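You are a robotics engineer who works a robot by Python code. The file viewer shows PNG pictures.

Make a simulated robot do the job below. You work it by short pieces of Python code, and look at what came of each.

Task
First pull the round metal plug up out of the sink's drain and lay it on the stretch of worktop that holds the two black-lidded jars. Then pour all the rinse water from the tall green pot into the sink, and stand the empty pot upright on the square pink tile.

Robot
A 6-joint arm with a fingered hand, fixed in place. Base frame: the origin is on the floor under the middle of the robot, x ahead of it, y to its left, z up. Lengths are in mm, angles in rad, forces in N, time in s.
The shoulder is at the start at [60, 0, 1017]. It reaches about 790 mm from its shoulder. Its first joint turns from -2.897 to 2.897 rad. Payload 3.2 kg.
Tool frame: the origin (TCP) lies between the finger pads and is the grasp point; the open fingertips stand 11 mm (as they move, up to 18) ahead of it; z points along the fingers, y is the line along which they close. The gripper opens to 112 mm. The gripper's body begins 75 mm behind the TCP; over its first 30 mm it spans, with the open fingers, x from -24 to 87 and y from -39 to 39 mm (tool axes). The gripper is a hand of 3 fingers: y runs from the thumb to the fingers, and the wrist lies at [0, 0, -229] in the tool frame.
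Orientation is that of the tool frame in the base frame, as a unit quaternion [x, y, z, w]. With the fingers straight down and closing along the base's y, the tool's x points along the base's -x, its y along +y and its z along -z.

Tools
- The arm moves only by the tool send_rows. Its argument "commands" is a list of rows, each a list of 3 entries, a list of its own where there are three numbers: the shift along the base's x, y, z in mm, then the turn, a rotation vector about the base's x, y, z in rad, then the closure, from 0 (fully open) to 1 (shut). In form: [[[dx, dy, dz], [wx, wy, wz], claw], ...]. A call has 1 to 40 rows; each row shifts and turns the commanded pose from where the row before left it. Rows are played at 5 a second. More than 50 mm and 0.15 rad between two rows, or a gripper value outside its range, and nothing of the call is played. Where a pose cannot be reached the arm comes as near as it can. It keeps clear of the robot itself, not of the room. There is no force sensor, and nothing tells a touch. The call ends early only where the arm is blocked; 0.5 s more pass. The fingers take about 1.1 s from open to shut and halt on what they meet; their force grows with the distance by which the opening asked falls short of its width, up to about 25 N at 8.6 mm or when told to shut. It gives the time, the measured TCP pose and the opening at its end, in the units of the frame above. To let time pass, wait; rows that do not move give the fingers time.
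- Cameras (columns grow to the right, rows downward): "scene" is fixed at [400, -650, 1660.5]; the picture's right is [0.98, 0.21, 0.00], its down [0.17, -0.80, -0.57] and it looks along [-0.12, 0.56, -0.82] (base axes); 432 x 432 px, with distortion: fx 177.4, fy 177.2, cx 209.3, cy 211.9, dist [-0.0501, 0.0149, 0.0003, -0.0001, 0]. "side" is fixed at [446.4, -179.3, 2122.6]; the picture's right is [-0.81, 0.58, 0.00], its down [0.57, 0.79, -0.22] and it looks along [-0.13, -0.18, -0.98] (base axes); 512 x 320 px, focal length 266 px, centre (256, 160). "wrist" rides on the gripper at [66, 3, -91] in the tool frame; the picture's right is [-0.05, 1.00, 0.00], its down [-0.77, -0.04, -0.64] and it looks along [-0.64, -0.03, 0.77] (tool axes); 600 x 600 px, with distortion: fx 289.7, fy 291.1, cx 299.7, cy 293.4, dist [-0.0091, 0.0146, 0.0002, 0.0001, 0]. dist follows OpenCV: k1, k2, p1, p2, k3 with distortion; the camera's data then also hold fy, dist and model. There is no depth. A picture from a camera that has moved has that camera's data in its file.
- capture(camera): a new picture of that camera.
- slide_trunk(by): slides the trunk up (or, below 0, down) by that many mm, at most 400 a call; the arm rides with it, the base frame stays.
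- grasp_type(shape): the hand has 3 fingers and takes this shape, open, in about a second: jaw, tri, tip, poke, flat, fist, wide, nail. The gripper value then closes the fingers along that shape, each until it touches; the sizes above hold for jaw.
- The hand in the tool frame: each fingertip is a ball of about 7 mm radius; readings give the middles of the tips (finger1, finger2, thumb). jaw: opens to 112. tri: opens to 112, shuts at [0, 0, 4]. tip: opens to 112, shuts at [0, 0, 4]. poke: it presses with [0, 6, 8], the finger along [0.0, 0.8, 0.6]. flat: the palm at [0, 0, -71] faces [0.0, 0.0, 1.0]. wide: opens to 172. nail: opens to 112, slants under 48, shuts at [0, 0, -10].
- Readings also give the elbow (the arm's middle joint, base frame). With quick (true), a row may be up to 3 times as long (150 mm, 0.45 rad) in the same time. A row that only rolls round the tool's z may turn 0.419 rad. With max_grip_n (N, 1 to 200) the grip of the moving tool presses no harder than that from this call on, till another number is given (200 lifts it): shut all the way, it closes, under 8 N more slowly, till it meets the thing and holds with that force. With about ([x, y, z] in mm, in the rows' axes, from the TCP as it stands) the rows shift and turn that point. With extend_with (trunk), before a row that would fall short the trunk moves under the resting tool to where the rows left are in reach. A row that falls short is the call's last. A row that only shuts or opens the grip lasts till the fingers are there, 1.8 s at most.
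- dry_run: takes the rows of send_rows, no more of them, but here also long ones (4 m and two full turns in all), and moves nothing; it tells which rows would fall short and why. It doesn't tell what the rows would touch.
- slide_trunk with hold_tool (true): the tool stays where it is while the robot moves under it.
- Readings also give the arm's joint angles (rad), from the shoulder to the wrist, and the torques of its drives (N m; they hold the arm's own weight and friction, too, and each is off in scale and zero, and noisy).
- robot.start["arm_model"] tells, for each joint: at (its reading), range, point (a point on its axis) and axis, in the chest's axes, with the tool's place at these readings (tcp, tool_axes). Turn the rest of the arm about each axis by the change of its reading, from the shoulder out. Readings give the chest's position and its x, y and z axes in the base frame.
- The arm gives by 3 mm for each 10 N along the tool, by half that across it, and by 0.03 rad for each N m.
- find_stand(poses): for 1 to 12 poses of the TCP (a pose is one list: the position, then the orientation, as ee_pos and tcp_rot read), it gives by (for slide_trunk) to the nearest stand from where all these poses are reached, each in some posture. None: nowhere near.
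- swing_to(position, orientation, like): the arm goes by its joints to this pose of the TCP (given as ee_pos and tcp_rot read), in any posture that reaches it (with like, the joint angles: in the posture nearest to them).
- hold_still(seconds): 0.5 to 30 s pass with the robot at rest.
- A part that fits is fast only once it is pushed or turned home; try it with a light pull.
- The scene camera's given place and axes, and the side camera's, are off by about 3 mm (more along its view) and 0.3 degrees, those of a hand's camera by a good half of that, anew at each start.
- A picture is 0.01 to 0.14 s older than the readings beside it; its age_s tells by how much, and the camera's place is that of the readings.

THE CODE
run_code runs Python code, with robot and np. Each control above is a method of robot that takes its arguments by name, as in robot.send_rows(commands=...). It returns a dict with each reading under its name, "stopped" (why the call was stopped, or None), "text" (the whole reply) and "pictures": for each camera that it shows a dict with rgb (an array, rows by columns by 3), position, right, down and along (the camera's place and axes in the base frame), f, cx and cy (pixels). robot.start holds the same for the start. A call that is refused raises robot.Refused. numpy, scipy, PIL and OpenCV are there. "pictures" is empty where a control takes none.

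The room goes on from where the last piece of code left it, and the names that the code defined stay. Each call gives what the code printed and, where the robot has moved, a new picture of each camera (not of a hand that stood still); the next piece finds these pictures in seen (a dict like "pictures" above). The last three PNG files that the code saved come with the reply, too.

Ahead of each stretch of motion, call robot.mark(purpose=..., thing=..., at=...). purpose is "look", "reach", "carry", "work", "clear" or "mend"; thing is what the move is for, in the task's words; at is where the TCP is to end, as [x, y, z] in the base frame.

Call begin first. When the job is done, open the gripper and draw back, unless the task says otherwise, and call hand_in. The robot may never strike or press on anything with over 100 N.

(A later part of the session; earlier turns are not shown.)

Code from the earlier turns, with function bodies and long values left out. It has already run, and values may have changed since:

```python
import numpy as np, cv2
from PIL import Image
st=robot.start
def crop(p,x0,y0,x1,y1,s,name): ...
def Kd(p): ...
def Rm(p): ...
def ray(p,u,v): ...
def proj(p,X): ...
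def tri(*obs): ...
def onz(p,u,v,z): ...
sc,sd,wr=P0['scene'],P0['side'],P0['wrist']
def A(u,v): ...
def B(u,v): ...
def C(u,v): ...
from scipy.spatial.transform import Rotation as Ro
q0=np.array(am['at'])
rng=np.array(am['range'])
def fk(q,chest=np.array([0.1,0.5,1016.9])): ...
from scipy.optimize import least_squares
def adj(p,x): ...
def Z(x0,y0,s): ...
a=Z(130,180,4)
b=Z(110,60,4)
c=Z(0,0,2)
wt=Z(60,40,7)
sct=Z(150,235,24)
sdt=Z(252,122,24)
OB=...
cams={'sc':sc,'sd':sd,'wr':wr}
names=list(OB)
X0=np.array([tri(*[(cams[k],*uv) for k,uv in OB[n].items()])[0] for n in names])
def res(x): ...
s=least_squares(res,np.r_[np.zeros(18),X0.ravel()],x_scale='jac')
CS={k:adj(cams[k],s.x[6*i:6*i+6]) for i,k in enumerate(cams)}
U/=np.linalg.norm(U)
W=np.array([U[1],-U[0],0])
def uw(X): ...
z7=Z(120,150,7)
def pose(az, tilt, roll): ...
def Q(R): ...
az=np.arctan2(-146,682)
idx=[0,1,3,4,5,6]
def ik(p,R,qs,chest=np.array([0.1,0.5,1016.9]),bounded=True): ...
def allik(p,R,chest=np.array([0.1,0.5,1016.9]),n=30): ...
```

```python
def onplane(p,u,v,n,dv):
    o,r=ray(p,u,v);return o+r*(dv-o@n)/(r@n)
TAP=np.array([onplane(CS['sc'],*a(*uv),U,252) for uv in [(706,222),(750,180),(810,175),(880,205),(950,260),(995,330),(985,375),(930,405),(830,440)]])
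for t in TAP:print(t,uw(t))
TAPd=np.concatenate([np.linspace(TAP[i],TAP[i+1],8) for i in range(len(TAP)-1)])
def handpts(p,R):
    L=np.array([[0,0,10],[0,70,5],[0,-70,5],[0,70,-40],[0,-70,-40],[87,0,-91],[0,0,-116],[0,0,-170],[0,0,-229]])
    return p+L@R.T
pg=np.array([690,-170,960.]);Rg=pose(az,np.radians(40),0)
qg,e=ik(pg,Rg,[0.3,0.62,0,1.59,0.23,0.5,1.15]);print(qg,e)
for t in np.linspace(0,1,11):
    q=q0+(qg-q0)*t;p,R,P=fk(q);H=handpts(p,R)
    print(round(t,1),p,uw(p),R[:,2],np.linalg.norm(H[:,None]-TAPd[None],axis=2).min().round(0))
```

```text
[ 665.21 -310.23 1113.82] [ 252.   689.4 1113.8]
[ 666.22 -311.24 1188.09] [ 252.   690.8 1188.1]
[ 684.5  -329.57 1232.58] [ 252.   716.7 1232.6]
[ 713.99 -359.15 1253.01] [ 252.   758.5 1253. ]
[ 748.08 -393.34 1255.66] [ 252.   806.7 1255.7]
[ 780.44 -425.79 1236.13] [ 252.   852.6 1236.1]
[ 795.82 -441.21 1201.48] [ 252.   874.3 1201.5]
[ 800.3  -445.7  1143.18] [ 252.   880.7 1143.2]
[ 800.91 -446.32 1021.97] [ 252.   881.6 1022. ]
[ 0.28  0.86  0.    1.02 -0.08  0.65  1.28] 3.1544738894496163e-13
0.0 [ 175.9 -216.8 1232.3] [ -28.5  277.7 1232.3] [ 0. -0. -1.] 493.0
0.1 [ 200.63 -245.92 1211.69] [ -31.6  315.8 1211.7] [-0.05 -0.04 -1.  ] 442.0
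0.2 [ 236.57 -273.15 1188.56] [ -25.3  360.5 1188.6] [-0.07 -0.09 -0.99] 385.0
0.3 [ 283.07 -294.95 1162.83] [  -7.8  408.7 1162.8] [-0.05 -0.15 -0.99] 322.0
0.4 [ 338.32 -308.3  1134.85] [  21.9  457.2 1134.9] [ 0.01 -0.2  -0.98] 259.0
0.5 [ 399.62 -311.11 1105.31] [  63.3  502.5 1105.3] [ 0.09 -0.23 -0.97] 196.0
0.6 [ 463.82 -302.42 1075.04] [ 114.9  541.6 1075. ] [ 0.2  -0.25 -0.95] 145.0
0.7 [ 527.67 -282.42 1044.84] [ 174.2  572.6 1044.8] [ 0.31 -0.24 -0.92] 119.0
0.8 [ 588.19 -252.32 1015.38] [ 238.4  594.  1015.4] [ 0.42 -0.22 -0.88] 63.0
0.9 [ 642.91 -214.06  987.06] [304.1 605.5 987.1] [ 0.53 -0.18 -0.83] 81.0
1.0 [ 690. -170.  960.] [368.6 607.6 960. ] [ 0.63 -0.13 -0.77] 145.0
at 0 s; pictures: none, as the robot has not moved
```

```python
def state(r):
    global cur
    cur=r;return r
cur=st
cmdp=np.array(st['ee_pos'],float);cmdR=Ro.from_quat(st['tcp_rot']).as_matrix()
def mkrows(poses,p0,R0):
    rows=[];p,R=np.array(p0,float),R0
    for pi,Ri,g in poses:
        rows.append([[float(v) for v in pi-p],[float(v) for v in Ro.from_matrix(Ri@R.T).as_rotvec()],float(g)]);p,R=np.array(pi,float),Ri
    return rows
def resample(dense,maxd=40,maxr=0.13,ease=True,nmin=2):
    # dense: list of (p,R,g); even spacing with eased ends
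    L=[0]
    for (p1,R1,_),(p2,R2,_) in zip(dense[:-1],dense[1:]):
        L.append(L[-1]+max(np.linalg.norm(p2-p1)/maxd,Ro.from_matrix(R2@R1.T).magnitude()/maxr,1e-9))
    L=np.array(L);n=max(int(np.ceil(L[-1]+(2 if ease else 0))),nmin)
    w=np.ones(n)
    if ease and n>=4: w[0]=w[-1]=0.35;w[1]=w[-2]=0.75
    s=np.cumsum(w)/w.sum()*L[-1];out=[]
    for si in s:
        i=min(np.searchsorted(L,si-1e-12),len(L)-1);i=max(i,1);f=(si-L[i-1])/(L[i]-L[i-1])
        (p1,R1,g1),(p2,R2,g2)=dense[i-1],dense[i]
        out.append((p1+(p2-p1)*f,Ro.from_rotvec(Ro.from_matrix(R2@R1.T).as_rotvec()*f).as_matrix()@R1,g1+(g2-g1)*f))
    return out
def show(r):
    print({k:r[k] for k in ('stopped','time','ee_pos','tcp_rot','finger_gap','fingertips','joint angles','joint torques','chest position') if k in r})
pg=np.array([700,-155,945.]);Rg=pose(az,np.radians(40),0)
qg,e=ik(pg,Rg,qg)
dense=[]
for t in np.linspace(0,1,101):
    tt=np.ones(7)*t;tt[0]=1-(1-t)**1.8
    q=q0+(qg-q0)*tt;p,R,P=fk(q);dense.append((p,R,0.5*t))
    if round(t*100)%10==0:print(round(t,1),p,uw(p),np.linalg.norm(handpts(p,R)[:,None]-TAPd[None],axis=2).min().round(0))
ps=resample(dense,45,0.14)
rows=mkrows(ps,cmdp,cmdR);print(len(rows))
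print(robot.dry_run(commands=rows)['text'])
```

```text
0.0 [ 175.9 -216.8 1232.3] [ -28.5  277.7 1232.3] 493.0
0.1 [ 215.99 -238.06 1211.13] [ -15.1  321.1 1211.1] 423.0
0.2 [ 267.22 -254.17 1187.27] [   9.8  368.7 1187.3] 349.0
0.3 [ 326.92 -261.68 1160.6 ] [  46.7  416.1 1160.6] 275.0
0.4 [ 391.28 -258.95 1131.43] [  94.2  459.6 1131.4] 209.0
0.5 [ 456.25 -246.44 1100.43] [ 149.1  496.7 1100.4] 163.0
0.6 [ 518.34 -226.41 1068.44] [ 207.2  526.3 1068.4] 131.0
0.7 [ 574.96 -202.5  1036.3 ] [ 264.2  549.4 1036.3] 96.0
0.8 [ 624.61 -179.21 1004.73] [ 315.8  567.9 1004.7] 107.0
0.9 [ 666.5  -161.47  974.22] [358.  584.9 974.2] 138.0
1.0 [ 700. -155.  945.] [386.2 604.  945. ] 165.0
24
every row is in reach
fingertips at the last pose, as now bent (base frame): [[698.0, -218.0, 947.0], [683.0, -215.0, 934.0], [716.0, -94.0, 942.0]]
at 0 s; pictures: scene, wrist, side
```

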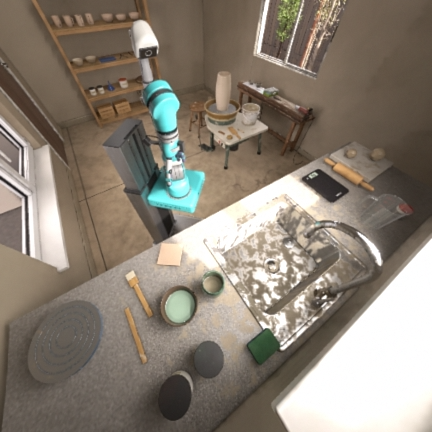

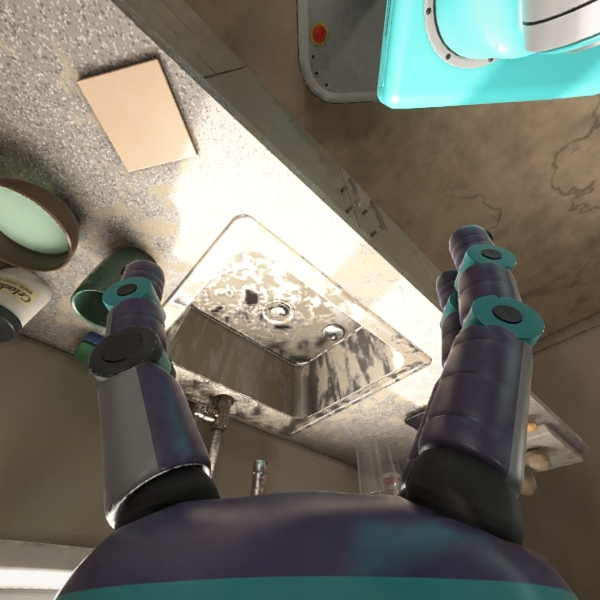

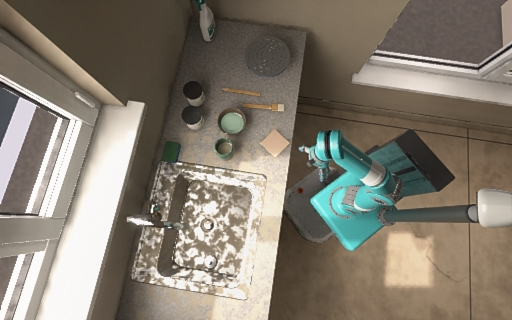

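```python
HIST=[]
def go(ps,**kw):
    global cmdp,cmdR,cur
    rows=mkrows(ps,cmdp,cmdR)
    r=robot.send_rows(commands=rows,**kw);cmdp,cmdR=np.array(ps[-1][0],float),ps[-1][1];cur=r;show(r)
    if r['stopped']: print(r['text'])
    Rm_=Ro.from_quat(r['tcp_rot']).as_matrix()
    print('err',np.array(r['ee_pos'])-cmdp,Ro.from_matrix(Rm_@cmdR.T).as_rotvec()*57.3)
    HIST.append(r);return r
robot.mark(purpose='reach',thing='round metal plug',at=[float(v) for v in pg])
r=go(ps)
print(r['text'])
```

```text
{'stopped': None, 'time': 5.3, 'ee_pos': [700.0, -154.6, 943.8], 'tcp_rot': [0.934, -0.1, 0.34, 0.033], 'finger_gap': 55.8, 'fingertips': [[10.9, 34.4, 5.0], [-9.8, 34.9, 5.3], [0.0, -34.8, 3.4]], 'joint angles': [0.244, 0.906, 0.0, 0.998, -0.113, 0.627, 1.349], 'joint torques': [0.43, -17.66, -0.04, -6.08, 0.1, -0.43, -0.06], 'chest position': [0.2, 0.5, 1016.9]}
err [-0.   0.4 -1.2] [ 0.36 -0.04 -0.01]
time: 5.3
ee_pos: [700.0, -154.6, 943.8]
tcp_rot: [0.934, -0.1, 0.34, 0.033]
finger_gap: 55.8
shape: jaw
fingertips: [[10.9, 34.4, 5.0], [-9.8, 34.9, 5.3], [0.0, -34.8, 3.4]]
joint angles: [0.244, 0.906, 0.0, 0.998, -0.113, 0.627, 1.349]
joint torques: [0.43, -17.66, -0.04, -6.08, 0.1, -0.43, -0.06]
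elbow: [306.8, -63.3, 1172.9]
joints allow a turn about the tool's z of: [1.571, -4.363]
trunk travel left (down, up): [-500.0, 90.0]
chest position: [0.2, 0.5, 1016.9]
chest axes: [[1.0, 0.0, -0.0001], [0.0, 1.0, 0.0], [0.0001, 0.0, 1.0]]
at 5 s; pictures: scene, wrist, side
```

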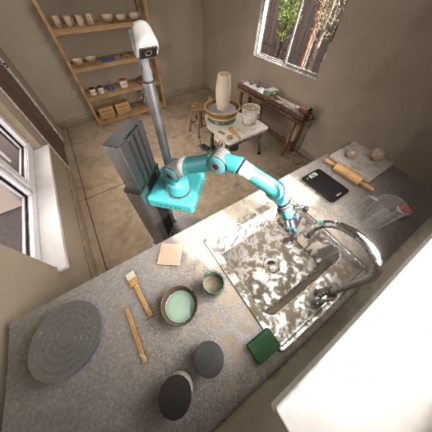

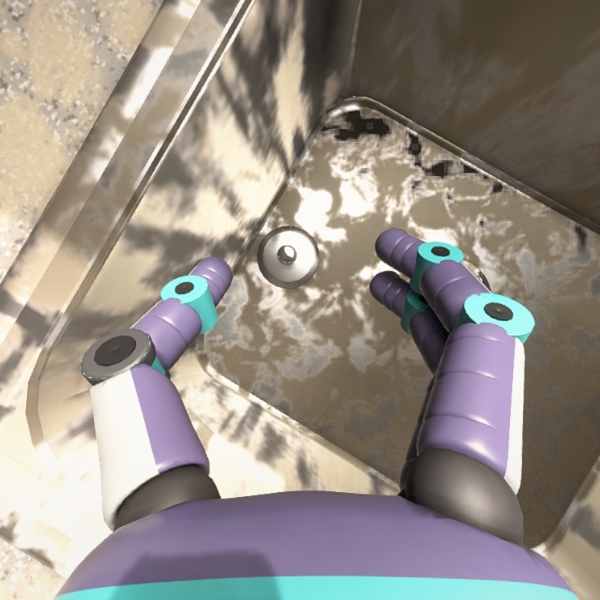

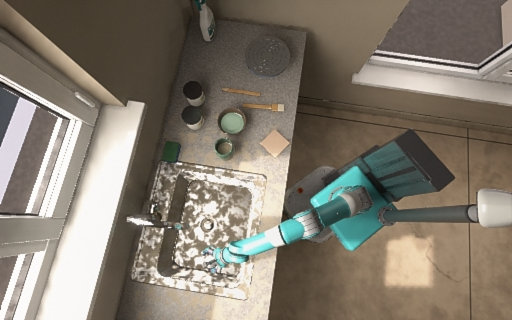

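```python
P1=dict(seen);w1=P1['wrist']
print({k:v for k,v in w1.items() if k!='rgb'})
crop(w1,238,207,338,307,10,'a.png')
crop(P1['scene'],160,135,330,290,6,'b.png')
crop(P1['side'],180,180,380,300,6,'c.png')
```

```text
{'position': array([ 692. , -156.5, 1055. ]), 'right': array([-0.25, -0.97, -0.04]), 'down': array([-0.97,  0.25, -0.01]), 'along': array([ 0.02,  0.03, -1.  ]), 'f': 289.7, 'cx': 299.7, 'cy': 293.4, 'fy': 291.1, 'dist': array([-0.01,  0.01,  0.  ,  0.  ,  0.  ]), 'model': 'radial', 'age_s': 0.031}
at 5 s; pictures: a.png, b.png, c.png
```

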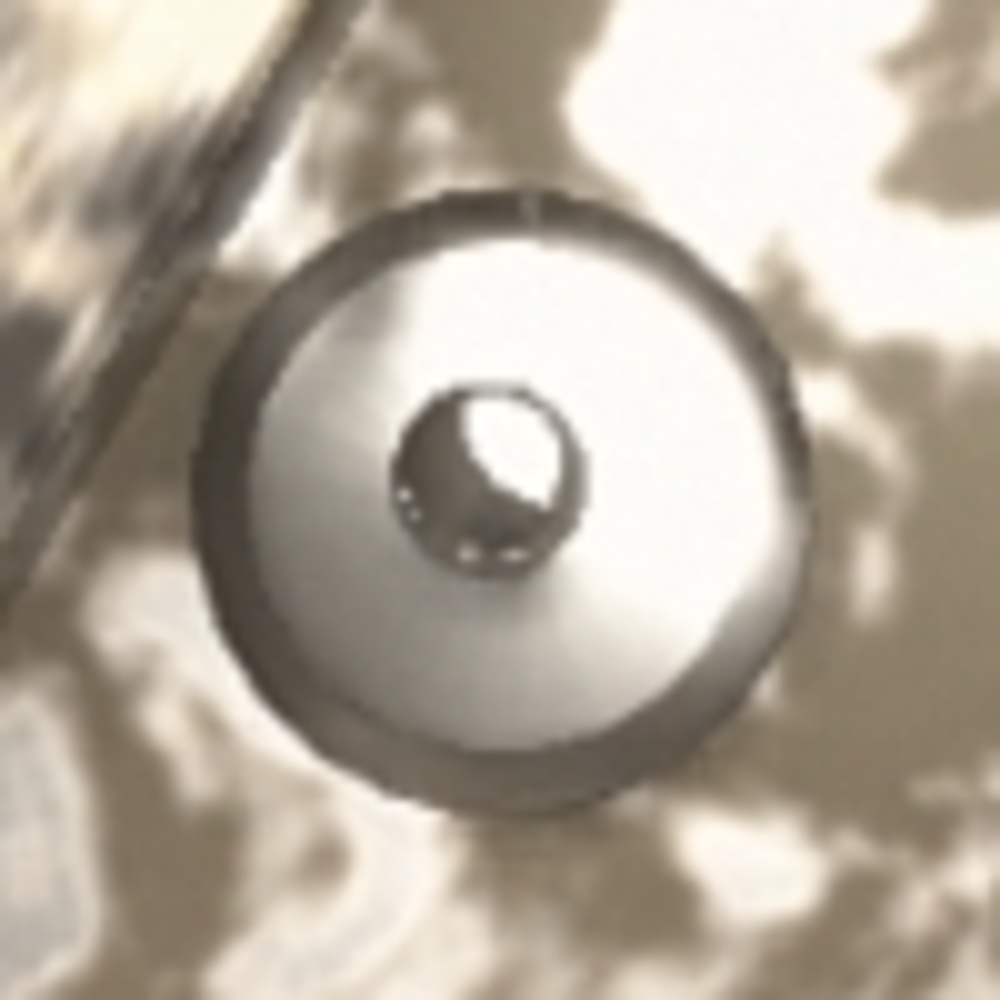

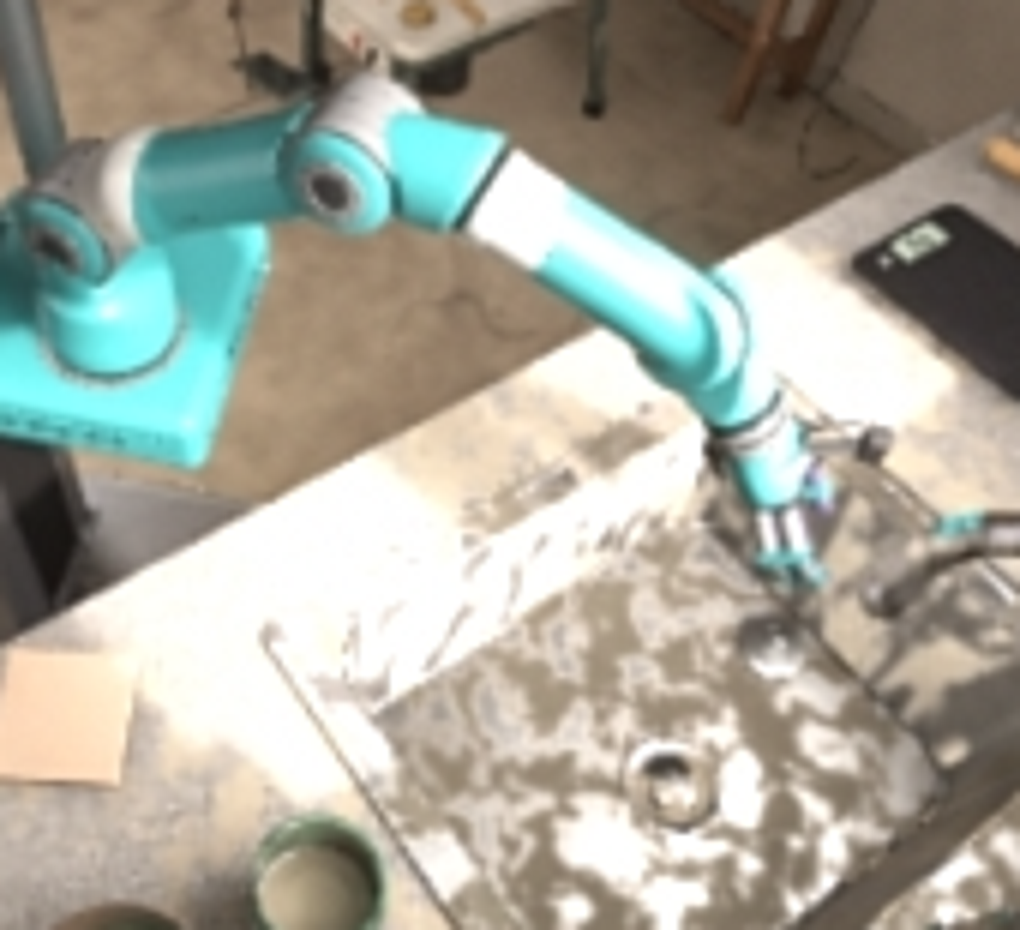

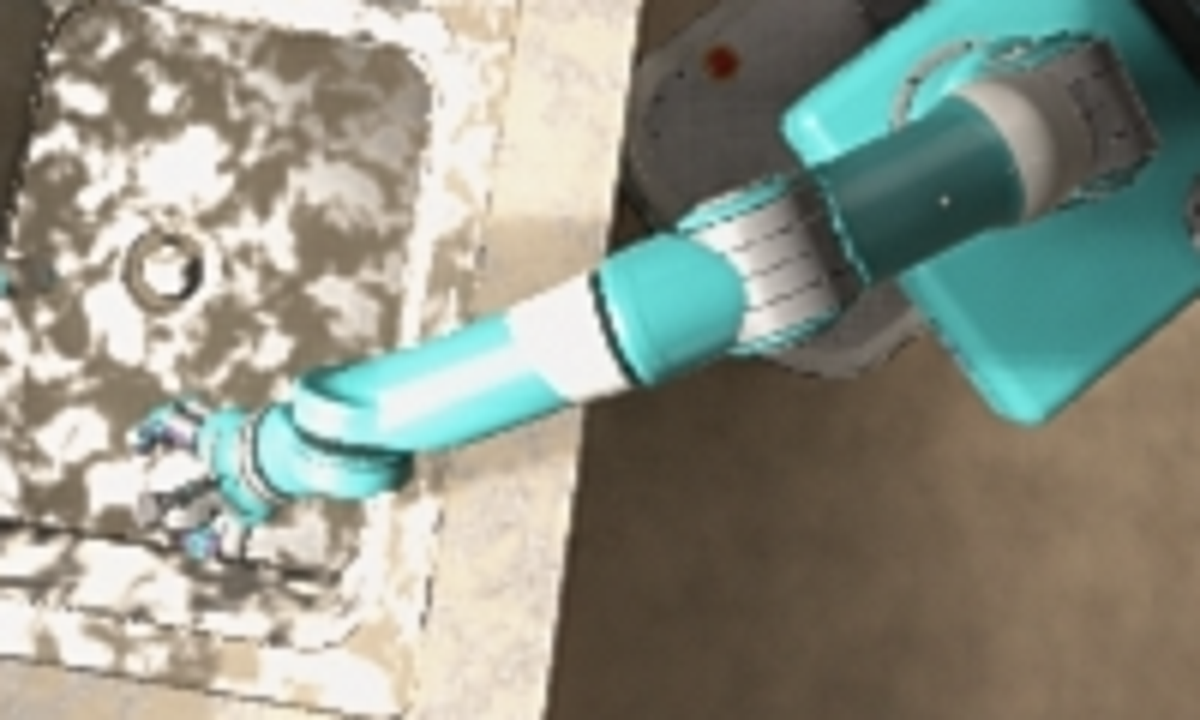

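```python
crop(wr,318,317,348,347,32,'a.png')
z1=Z(238,207,10)
for nm,cw in (('raw',wr),('adj',CS['wr'])):
    print(nm,'ball',tri((w1,*z1(489,480)),(cw,*Z(235,280,9)(876,509))),'ring',tri((w1,*z1(503,504)),(cw,*Z(235,280,9)(890,468))))
for z in (730,740,750,760):
    pts_=[onz(w1,*z1(*uv),z) for uv in [(190,500),(812,505),(505,188),(503,820)]]
    print(z,np.mean(pts_,0),np.linalg.norm(pts_[0]-pts_[1]),np.linalg.norm(pts_[2]-pts_[3]), onz(w1,*z1(489,480),z),np.linalg.norm(onz(w1,*z1(390,480),z)-onz(w1,*z1(588,480),z)))
crop(w1,0,0,600,600,2,'b.png')
```

```text
raw ball (array([ 739.6, -147.8,  756.7]), [4.3, 4.3]) ring (array([ 739.2, -144.9,  739.6]), [1.2, 1.2])
adj ball (array([ 739.2, -147. ,  758.9]), [3.4, 3.4]) ring (array([ 738.8, -144.1,  741.9]), [0.3, 0.3])
730 [ 740.67 -143.18  730.  ] 70.20028489970677 70.94349864504845 [ 743.5 -142.4  730. ] 22.339427029357736
740 [ 739.17 -143.57  740.  ] 68.01654210557899 68.6883541803121 [ 742.  -142.8  740. ] 21.70829334609241
750 [ 737.67 -144.    750.  ] 65.83281856338827 66.60187685043117 [ 740.4 -143.3  750. ] 20.98046710633488
760 [ 736.15 -144.4   760.  ] 63.77154537879727 64.32176925427353 [ 738.8 -143.7  760. ] 20.252654147049437
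at 5 s; pictures: a.png, b.png
```

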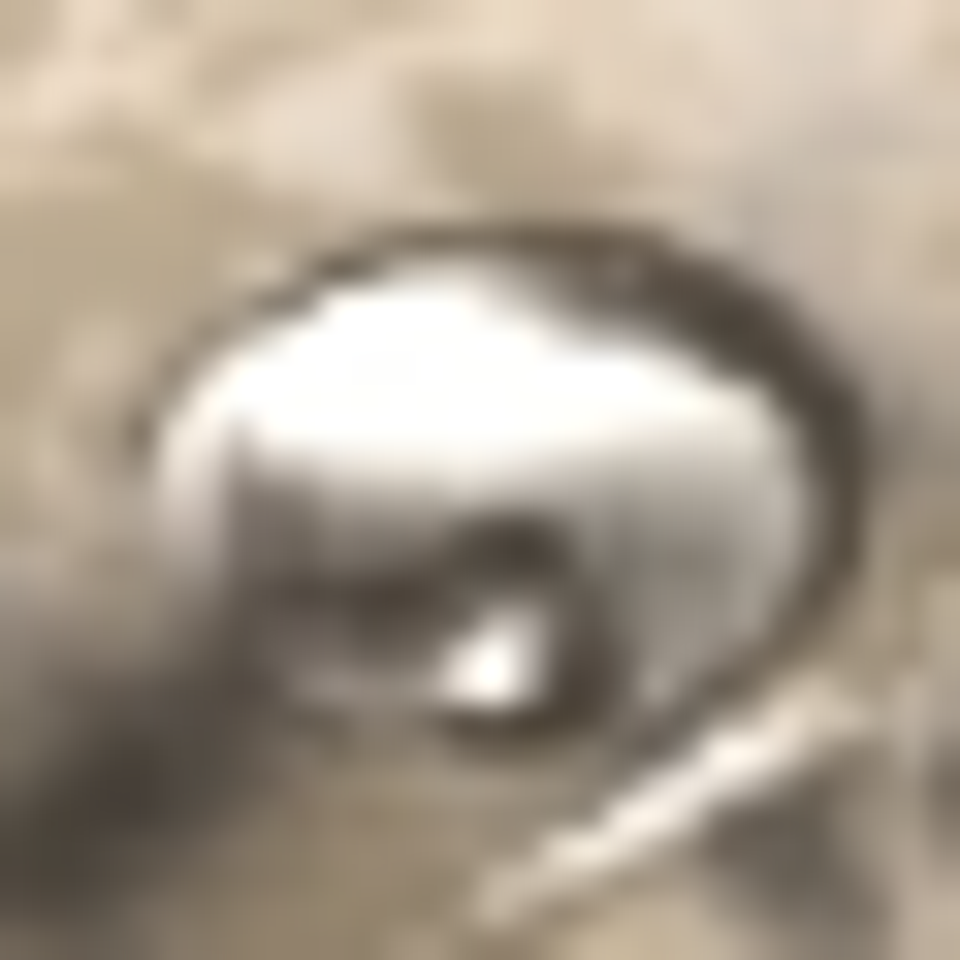

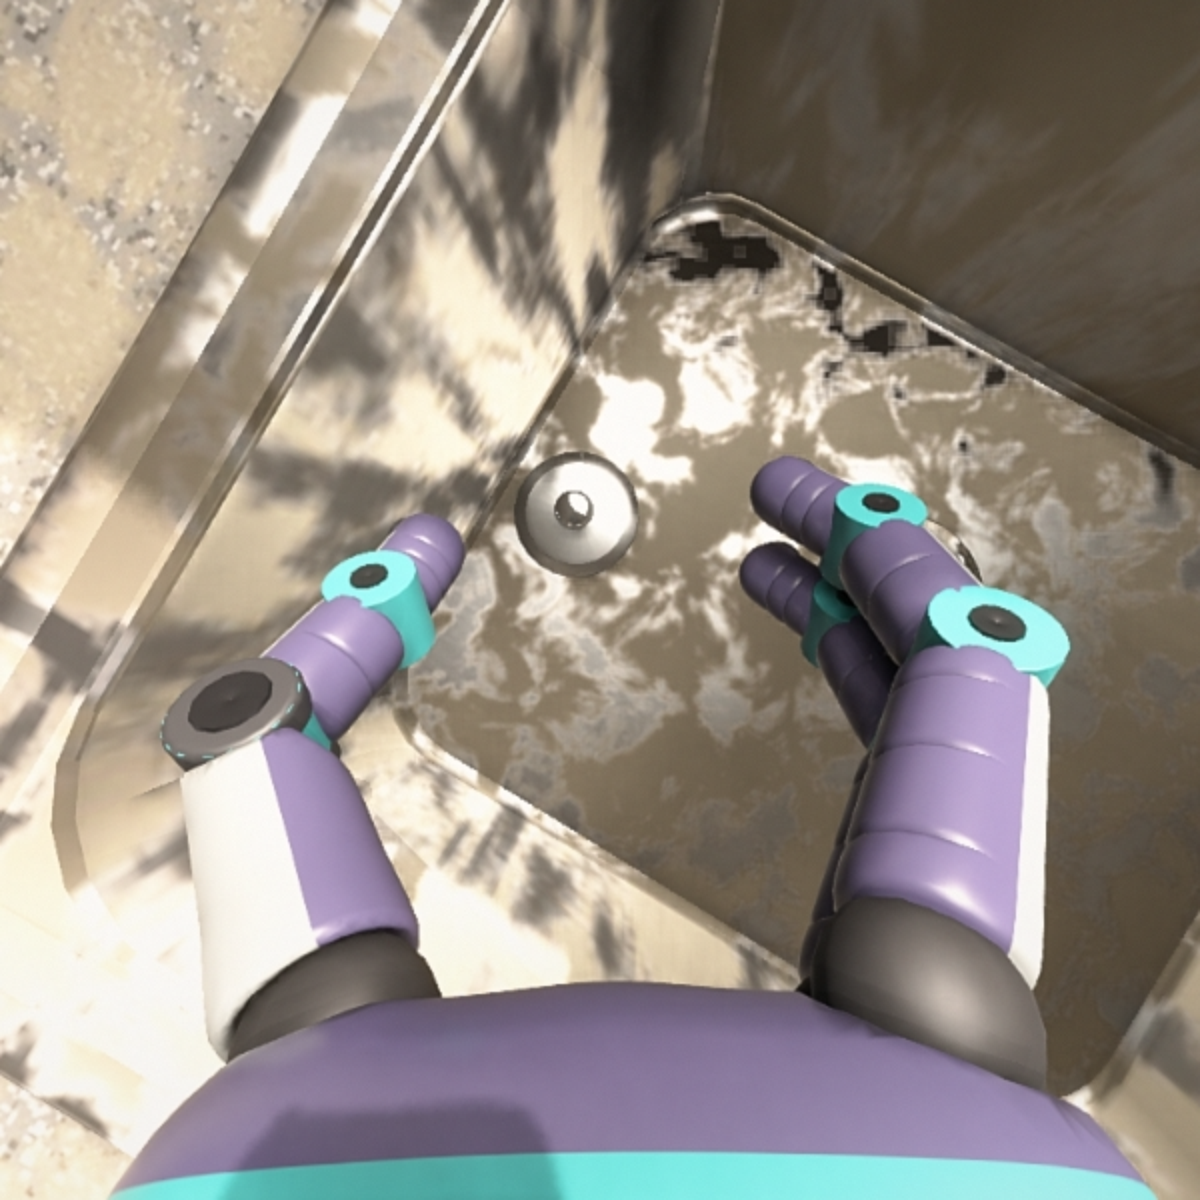

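```python
ball=np.array([738.8,-143.7,760.]);az=np.arctan2(ball[1]-0.5,ball[0]-60.2)
def line(pa,Ra,ga,pb,Rb,gb,n=20):
    rv=Ro.from_matrix(Rb@Ra.T).as_rotvec()
    return [(pa+(pb-pa)*t,Ro.from_rotvec(rv*t).as_matrix()@Ra,ga+(gb-ga)*t) for t in np.linspace(0,1,n+1)]
for t in (37,38,39,40,41):
    R=pose(az,np.radians(t),np.radians(-14));p=ball-3*R[:,2]
    q,e=ik(p,R,cur['joint angles']);P=fk(q)[2]
    seg=np.linspace(P[4],P[5],50);d=[np.hypot(seg@W-w_,seg[:,2]-z_).min().round(1) for w_,z_ in((460,905),(435,911))]
    ps=resample(line(cmdp,cmdR,.5,p,R,.65),30,.1)
    print(t,q,round(e,2),uw(P[5]),d,robot.dry_run(commands=mkrows(ps,cmdp,cmdR))['text'])
    print('   tips dz',(R@np.array([[10,13.7,0],[-10,13.7,0],[0,-17,0]]).T)[2])
print('front rim',[uw(onz(w1,*c(*uv),z)) for uv,z in [((150,1060),905),((80,885),905)]])
print('right wall top',[uw(onz(w1,*c(*uv),z)) for uv,z in [((480,60),903),((250,450),903)]],'bottom',[uw(onz(w1,*c(*uv),z)) for uv,z in [((600,330),741),((490,510),741)]],'front bottom',[uw(onz(w1,*c(*uv),741)) for uv in [(500,795),(780,965)]])
print('outer',[uw(onz(w1,*c(*uv),908)) for uv in [(325,0),(5,570),(0,1075),(100,1140)]])
```

```text
37 [ 0.21  1.5   0.    0.42 -0.17  0.66  1.16] 0.0 [345.6 506.5 945.1] [np.float64(55.5), np.float64(60.1)] every row is in reach
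fingertips at the last pose, as now bent (base frame): [[748.0, -178.0, 769.0], [731.0, -180.0, 757.0], [739.0, -109.0, 754.0]]
   tips dz [ 7.83 -3.84 -2.48]
38 [ 0.21  1.46  0.    0.51 -0.15  0.58  1.18] 0.0 [343.8 503.8 942.7] [np.float64(53.5), np.float64(59.6)] every row is in reach
fingertips at the last pose, as now bent (base frame): [[747.0, -178.0, 769.0], [731.0, -180.0, 757.0], [739.0, -110.0, 754.0]]
   tips dz [ 8.01 -3.93 -2.53]
39 [ 0.21  1.44  0.    0.58 -0.13  0.51  1.2 ] 0.0 [342.1 501.1 940.1] [np.float64(50.9), np.float64(58.2)] every row is in reach
fingertips at the last pose, as now bent (base frame): [[747.0, -178.0, 769.0], [731.0, -180.0, 757.0], [739.0, -110.0, 754.0]]
   tips dz [ 8.19 -4.02 -2.59]
40 [ 0.21  1.42  0.    0.63 -0.11  0.45  1.21] 0.0 [340.4 498.5 937.6] [np.float64(48.0), np.float64(56.2)] every row is in reach
fingertips at the last pose, as now bent (base frame): [[747.0, -178.0, 769.0], [731.0, -180.0, 757.0], [739.0, -110.0, 754.0]]
   tips dz [ 8.37 -4.11 -2.64]
41 [ 0.21  1.4   0.    0.68 -0.1   0.4   1.23] 0.0 [338.7 495.9 934.9] [np.float64(44.9), np.float64(53.8)] every row is in reach
fingertips at the last pose, as now bent (base frame): [[747.0, -178.0, 770.0], [732.0, -180.0, 757.0], [740.0, -110.0, 754.0]]
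   tips dz [ 8.54 -4.19 -2.7 ]
front rim [array([423. , 432.1, 905. ]), array([462.8, 460.2, 905. ])]
right wall top [array([483.7, 701.5, 903. ]), array([484.6, 581.3, 903. ])] bottom [array([461.9, 716.2, 741. ]), array([463.7, 601.6, 741. ])] front bottom [array([379.6, 471.7, 741. ]), array([205.2, 473.2, 741. ])]
outer [array([522.8, 691.1, 908. ]), array([520.9, 522.1, 908. ]), array([452.7, 413.6, 908. ]), array([422.3, 413.1, 908. ])]
at 5 s; pictures: scene, wrist, side
```

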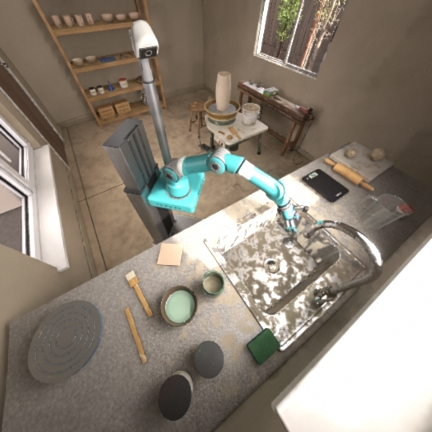

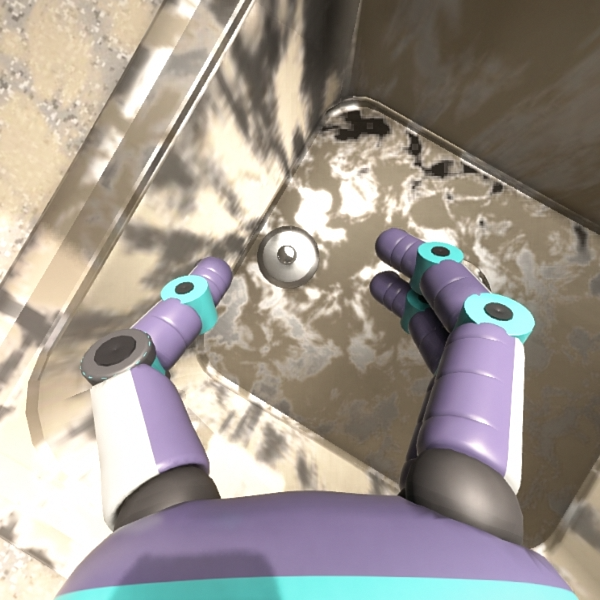

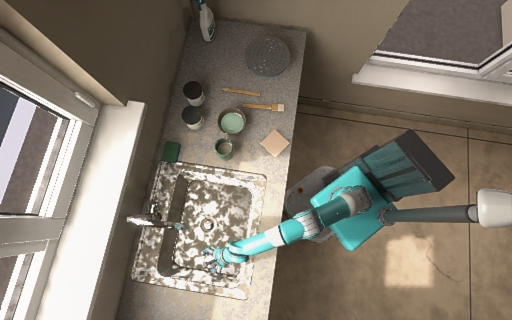

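```python
Rk=pose(az,np.radians(37.5),np.radians(-14));dk=np.array([np.cos(az),np.sin(az),0])
pk=ball-3*Rk[:,2];ppre=pk+[0,0,42]-10*dk
robot.mark(purpose='reach',thing='round metal plug',at=[float(v) for v in pk])
r=go(resample(line(cmdp,cmdR,.5,ppre,Rk,.64),25,.1))
```

```text
{'stopped': None, 'time': 7.4, 'ee_pos': [726.4, -140.6, 803.6], 'tcp_rot': [0.947, 0.017, 0.312, 0.071], 'finger_gap': 41.0, 'fingertips': [[9.2, 26.5, 4.0], [-10.1, 27.1, 4.4], [1.0, -28.0, 3.3]], 'joint angles': [0.209, 1.281, 0.0, 0.744, -0.133, 0.541, 1.183], 'joint torques': [0.15, -19.15, 0.1, -5.77, 0.08, -0.43, -0.02], 'chest position': [0.1, 0.5, 1016.9]}
err [-0.83  0.64 -0.78] [0.12 0.14 0.08]
at 7 s; pictures: scene, wrist, side
```

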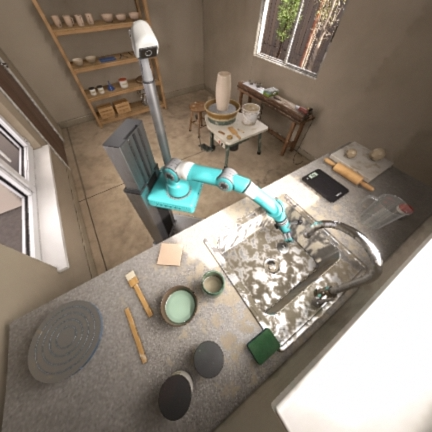

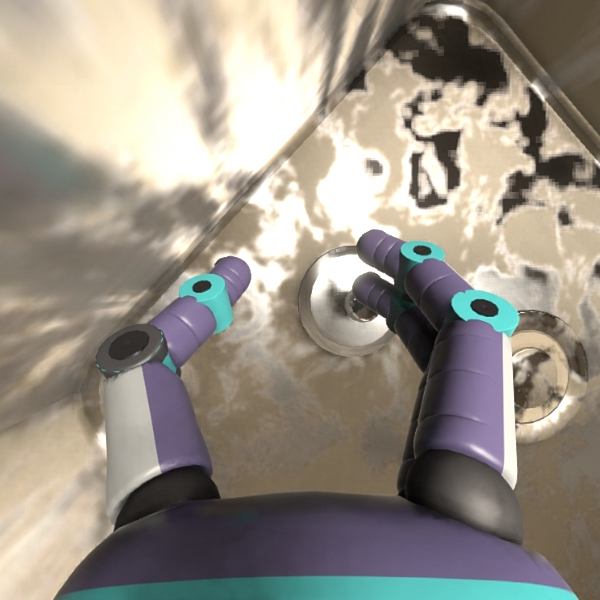

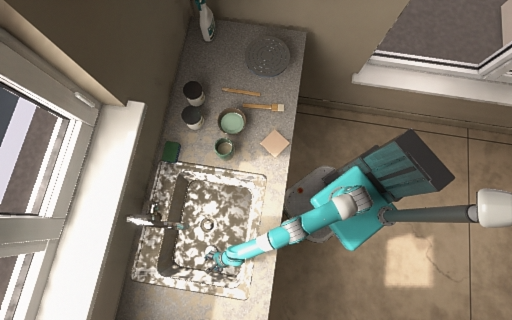

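```python
P2=dict(seen);w2=P2['wrist']
def overlay(p,x0,y0,x1,y1,s,name,curves=(),col=(255,0,0)):
    im=np.array(Image.fromarray(p['rgb'][y0:y1,x0:x1].astype(np.uint8)).resize(((x1-x0)*s,(y1-y0)*s),Image.BICUBIC))
    for X in curves:
        uv=proj(p,X)
        for u,v in uv: cv2.circle(im,(int(round((u-x0+.5)*s-.5)),int(round((v-y0+.5)*s-.5))),2,col,-1)
    Image.fromarray(im).save(name)
def circ(cn,r_,n=36): t=np.linspace(0,2*np.pi,n,endpoint=False);return np.array(cn)+r_*np.c_[np.cos(t),np.sin(t),0*t]
overlay(w2,285,230,425,370,8,'a.png',[circ([738.9,-143.7,741.5],34),circ(ball,10,12)])
crop(w2,470,290,600,460,6,'b.png')
crop(P2['scene'],215,160,320,270,9,'c.png')
```

```text
at 7 s; pictures: a.png, b.png, c.png
```

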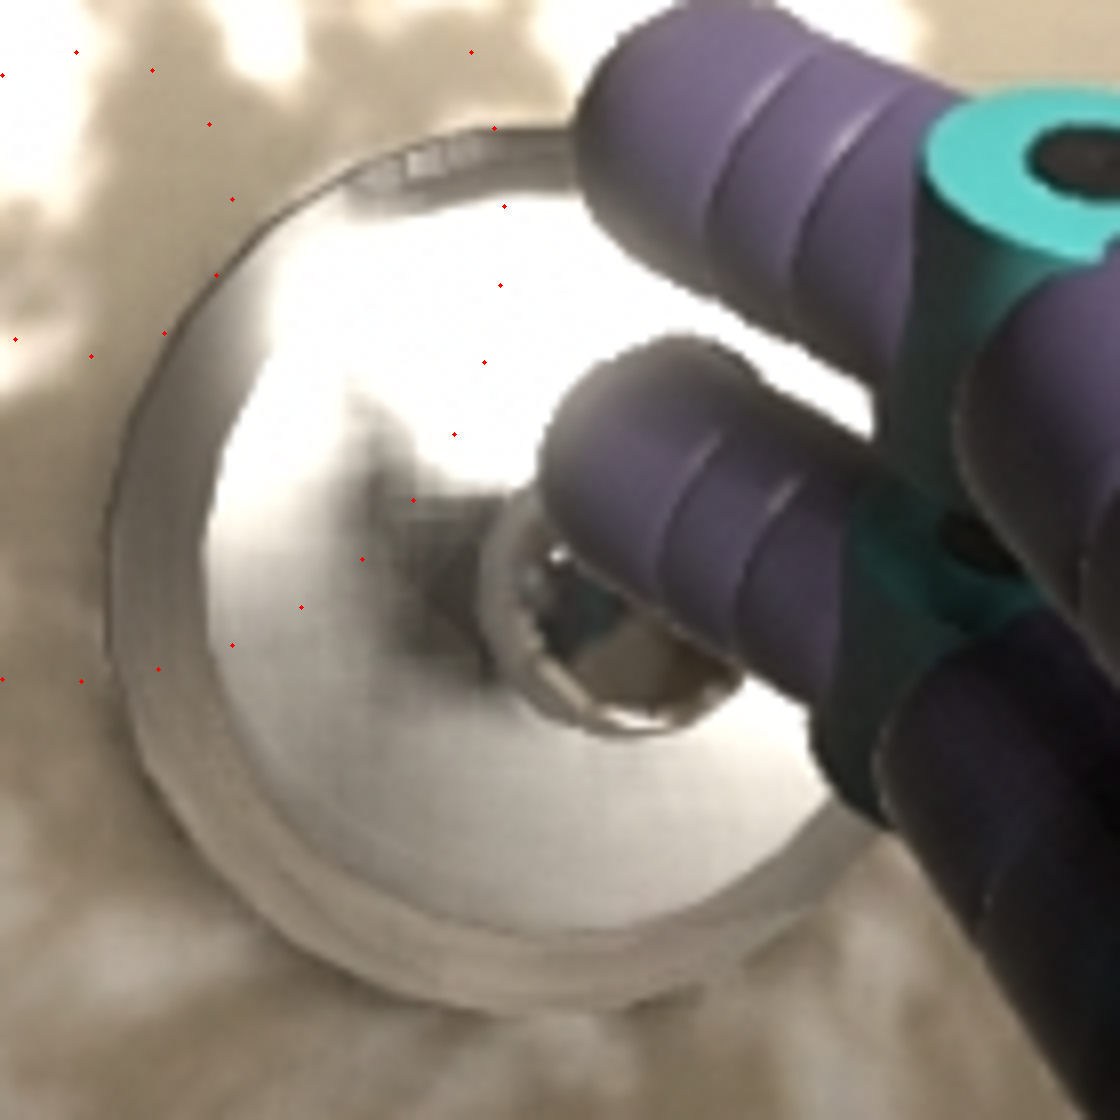

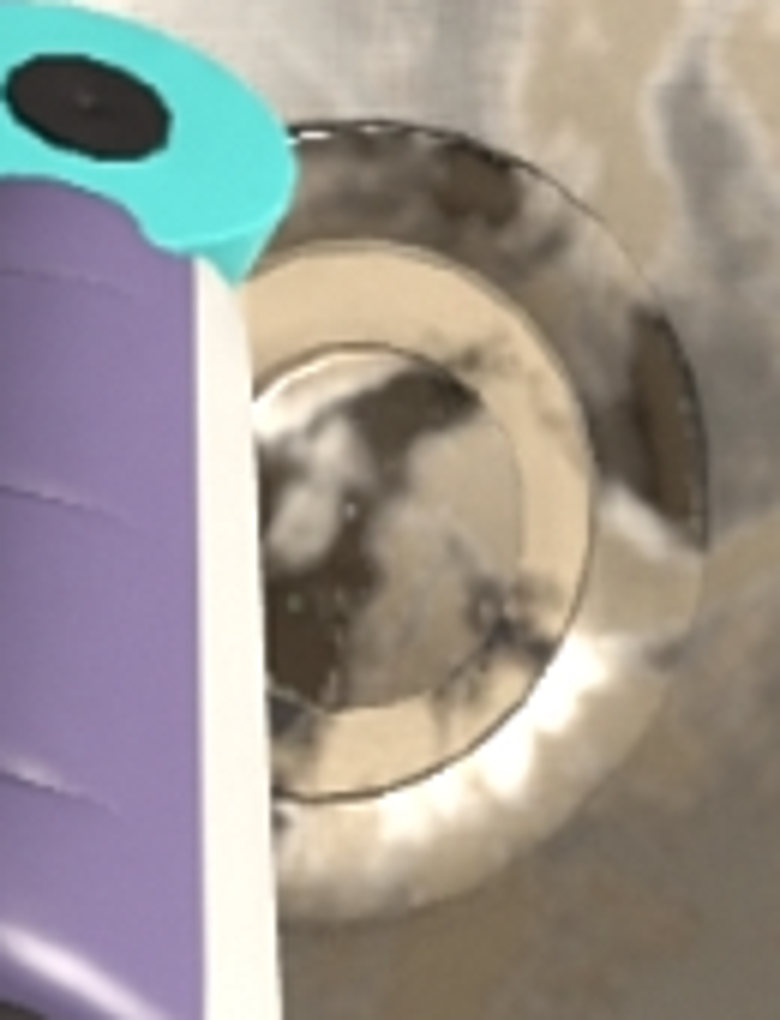

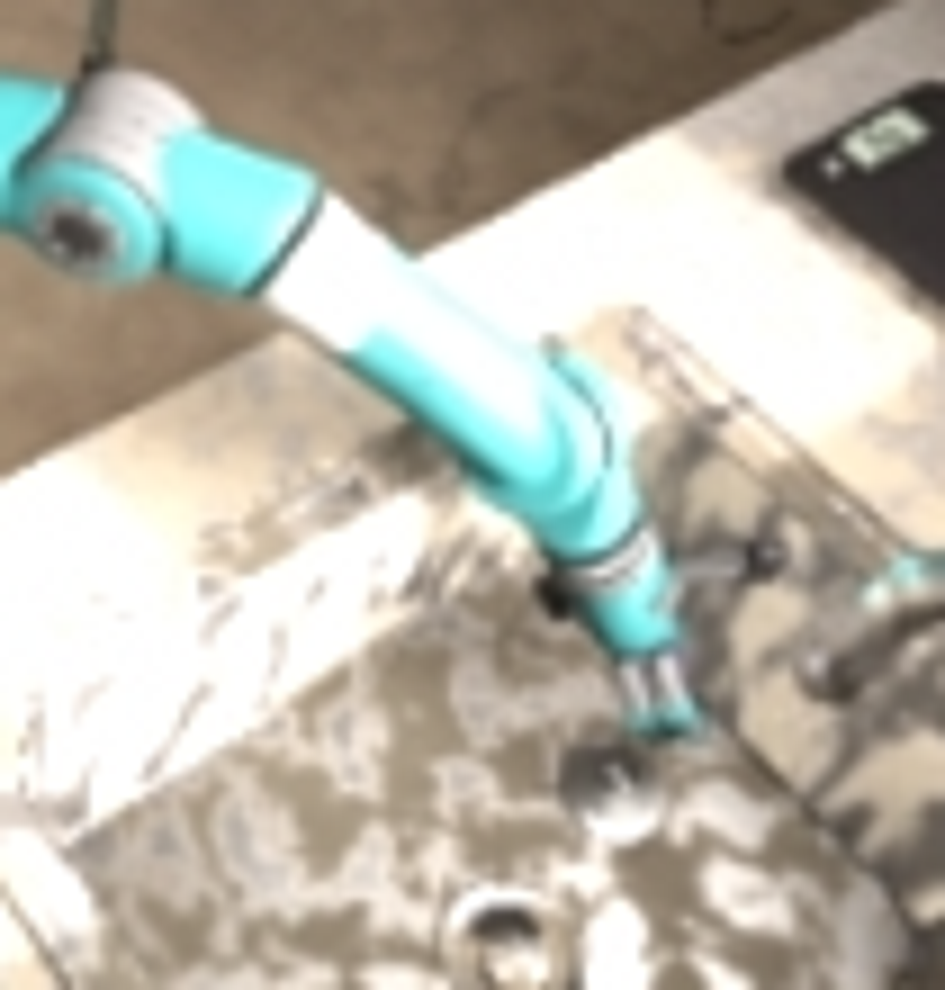

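```python
ra=robot.capture(camera='wrist');rb=robot.capture(camera='scene');print(ra['time'],rb['time'])
w2b=ra['pictures']['wrist']
ims=[np.array(Image.fromarray(p['rgb'][222:280,258:310]).resize((52*8,58*8),Image.BICUBIC)) for p in (sc,P1['scene'],P2['scene'],rb['pictures']['scene'])]
Image.fromarray(np.vstack([np.hstack(ims[:2]),np.hstack(ims[2:])])).save('a.png')
crop(w2b,285,230,425,370,8,'b.png')
print({k:v for k,v in w2.items() if k!='rgb'})
z2=Z(285,230,8)
for z in (730,740,750,760):
    pts_=np.array([onz(w2,*z2(*uv),z) for uv in [(105,600),(540,125),(560,1015),(225,270),(200,865),(880,870)]])
    A_=np.c_[2*pts_[:,:2],np.ones(6)];s_=np.linalg.lstsq(A_,(pts_[:,:2]**2).sum(1),rcond=None)[0]
    print(z,s_[:2],2*np.sqrt(s_[2]+s_[0]**2+s_[1]**2),onz(w2,*z2(620,600),z),np.linalg.norm(onz(w2,*z2(480,600),z)-onz(w2,*z2(620,600),z))*2)
ims=[np.array(Image.fromarray(p['rgb'][205:285,180:250]).resize((70*6,80*6),Image.BICUBIC)) for p in (sd,P1['side'],P2['side'])]
Image.fromarray(np.hstack(ims)).save('c.png')
```

```text
Traceback (most recent call last):
  File "code16", line 2, in <module>
    ra=robot.capture(camera='wrist');rb=robot.capture(camera='scene');print(ra['time'],rb['time'])
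                                                                            ~~^^^^^^^^
KeyError: 'time'
at 8 s; pictures: none, as the robot has not moved
```

```python
w2b=ra['pictures']['wrist']
ims=[np.array(Image.fromarray(p['rgb'][222:280,258:310]).resize((52*8,58*8),Image.BICUBIC)) for p in (sc,P1['scene'],P2['scene'],rb['pictures']['scene'])]
Image.fromarray(np.vstack([np.hstack(ims[:2]),np.hstack(ims[2:])])).save('a.png')
crop(w2b,285,230,425,370,8,'b.png')
print({k:v for k,v in w2.items() if k!='rgb'})
z2=Z(285,230,8)
def fitc(p,uvs,z):
    pts_=np.array([onz(p,*uv,z) for uv in uvs]);n=len(pts_)
    A_=np.c_[2*pts_[:,:2],np.ones(n)];s_=np.linalg.lstsq(A_,(pts_[:,:2]**2).sum(1),rcond=None)[0]
    r_=np.sqrt(s_[2]+s_[0]**2+s_[1]**2)
    return s_[:2].round(1),round(2*r_,1),round(np.std(np.linalg.norm(pts_[:,:2]-s_[:2],axis=1)),2)
for z in (730,740,750,760):
    print(z,fitc(w2,[z2(*uv) for uv in [(105,600),(540,125),(560,1015),(225,270),(200,865),(880,870)]],z),onz(w2,*z2(620,600),z),np.linalg.norm(onz(w2,*z2(480,600),z)-onz(w2,*z2(620,600),z))*2)
ims=[np.array(Image.fromarray(p['rgb'][205:285,180:250]).resize((70*6,80*6),Image.BICUBIC)) for p in (sd,P1['side'],P2['side'])]
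Image.fromarray(np.hstack(ims)).save('c.png')
```

```text
{'position': array([ 726.7, -127.7,  913.8]), 'right': array([-0.05, -0.99,  0.12]), 'down': array([-1.  ,  0.05,  0.05]), 'along': array([-0.05, -0.11, -0.99]), 'f': 289.7, 'cx': 299.7, 'cy': 293.4, 'fy': 291.1, 'dist': array([-0.01,  0.01,  0.  ,  0.  ,  0.  ]), 'model': 'radial', 'age_s': 0.035}
730 (array([ 709.5, -184.1]), np.float64(73.9), np.float64(0.46)) [ 707.3 -189.5  730. ] 23.441842930964263
740 (array([ 710.4, -181.1]), np.float64(69.9), np.float64(0.43)) [ 708.4 -186.2  740. ] 22.432119828495903
750 (array([ 711.3, -178. ]), np.float64(65.8), np.float64(0.41)) [ 709.4 -182.8  750. ] 21.04661492972208
760 (array([ 712.3, -175. ]), np.float64(61.9), np.float64(0.39)) [ 710.5 -179.4  760. ] 19.63670033381375
at 8 s; pictures: a.png, b.png, c.png
```

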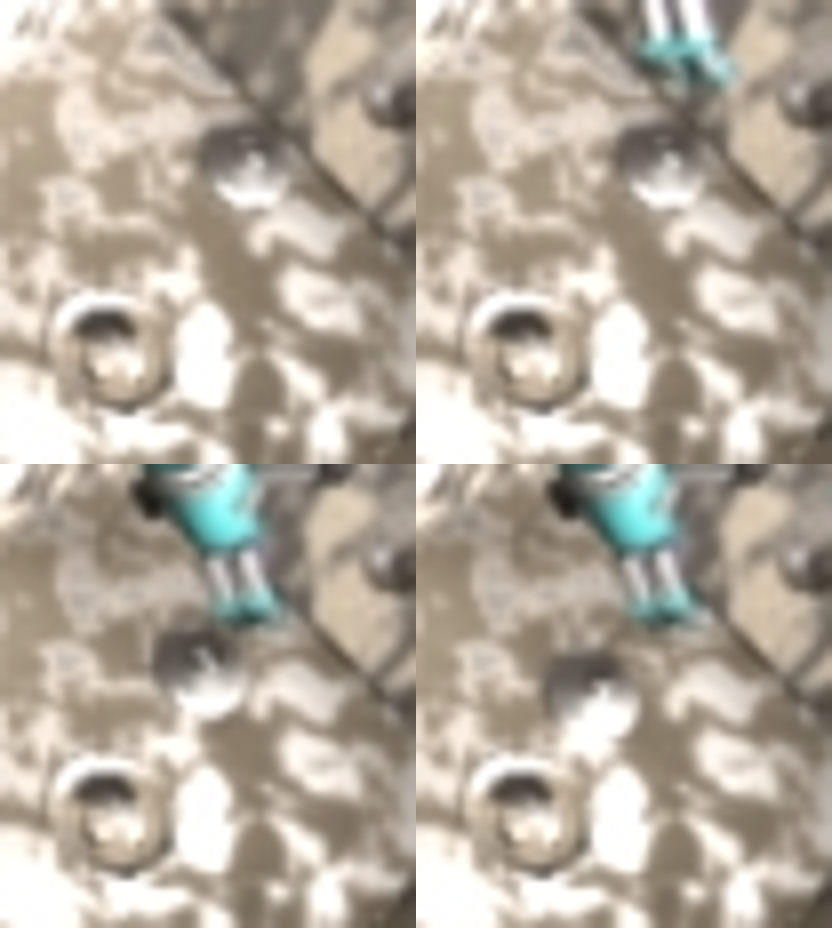

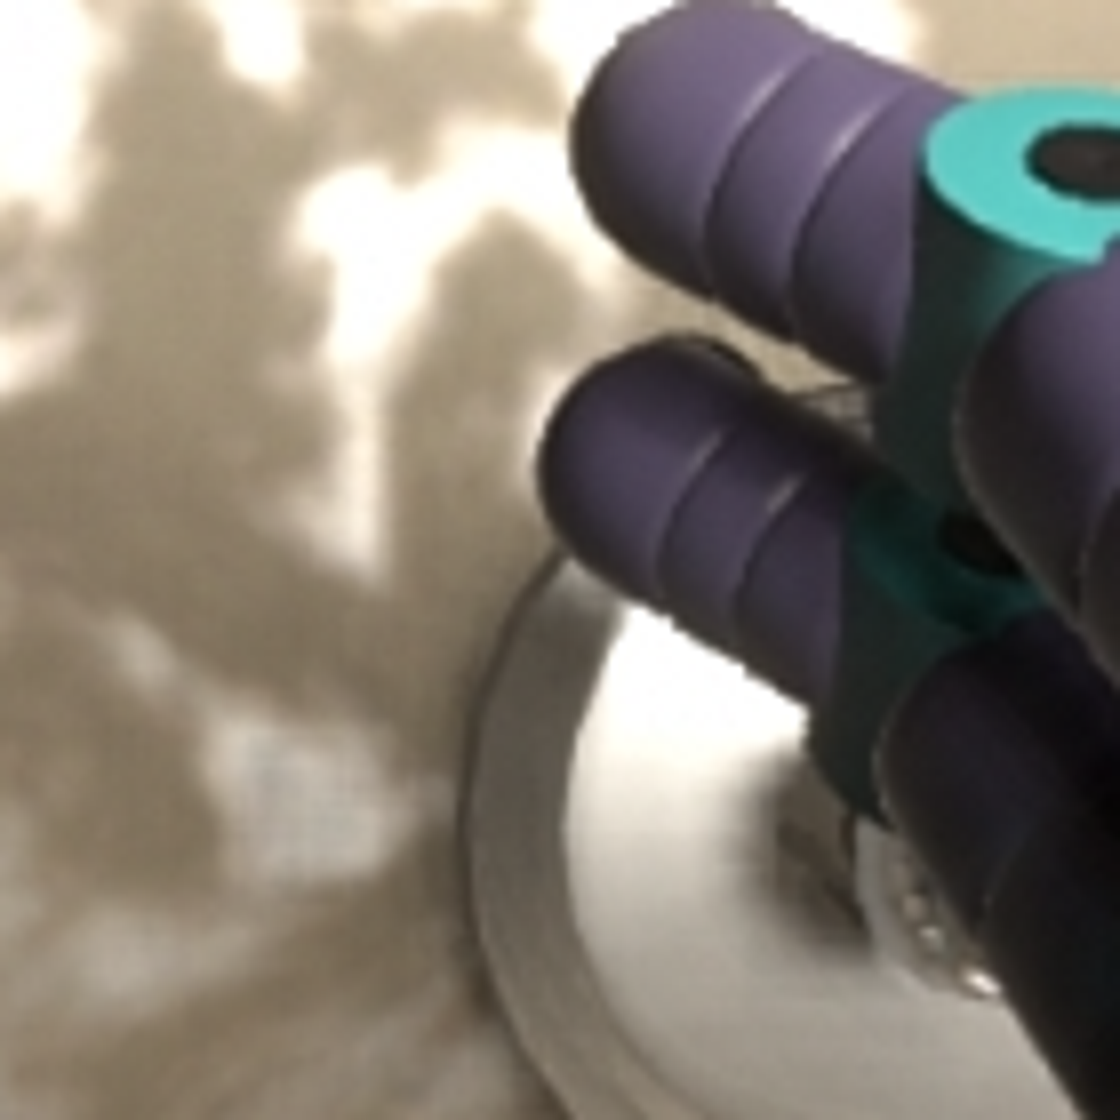

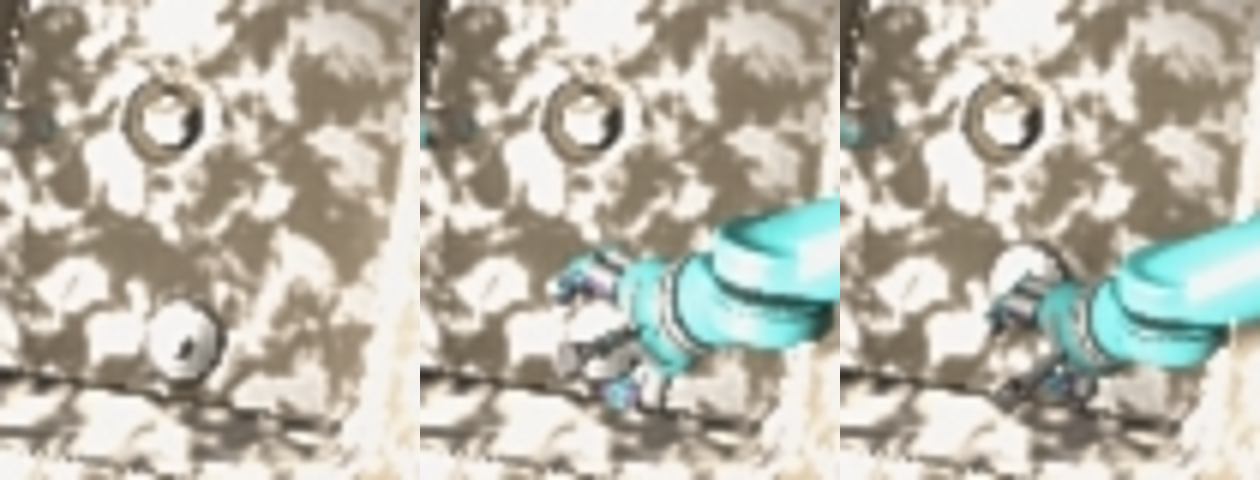

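```python
import time
L=[]
for i in range(4):
    ra=robot.capture(camera='wrist');rb=robot.capture(camera='scene');print(ra['text'][:60])
    L.append((ra['pictures']['wrist'],rb['pictures']['scene']));time.sleep(0.4)
ims=[np.array(Image.fromarray(p['rgb'][222:280,252:310]).resize((58*8,58*8),Image.BICUBIC)) for _,p in L]
Image.fromarray(np.vstack([np.hstack(ims[:2]),np.hstack(ims[2:])])).save('a.png')
ims=[p['rgb'] for p,_ in L]
Image.fromarray(np.vstack([np.hstack(ims[:2]),np.hstack(ims[2:])])).save('b.png')
```

```text
taken
taken
taken
taken
at 8 s; pictures: a.png, b.png
```

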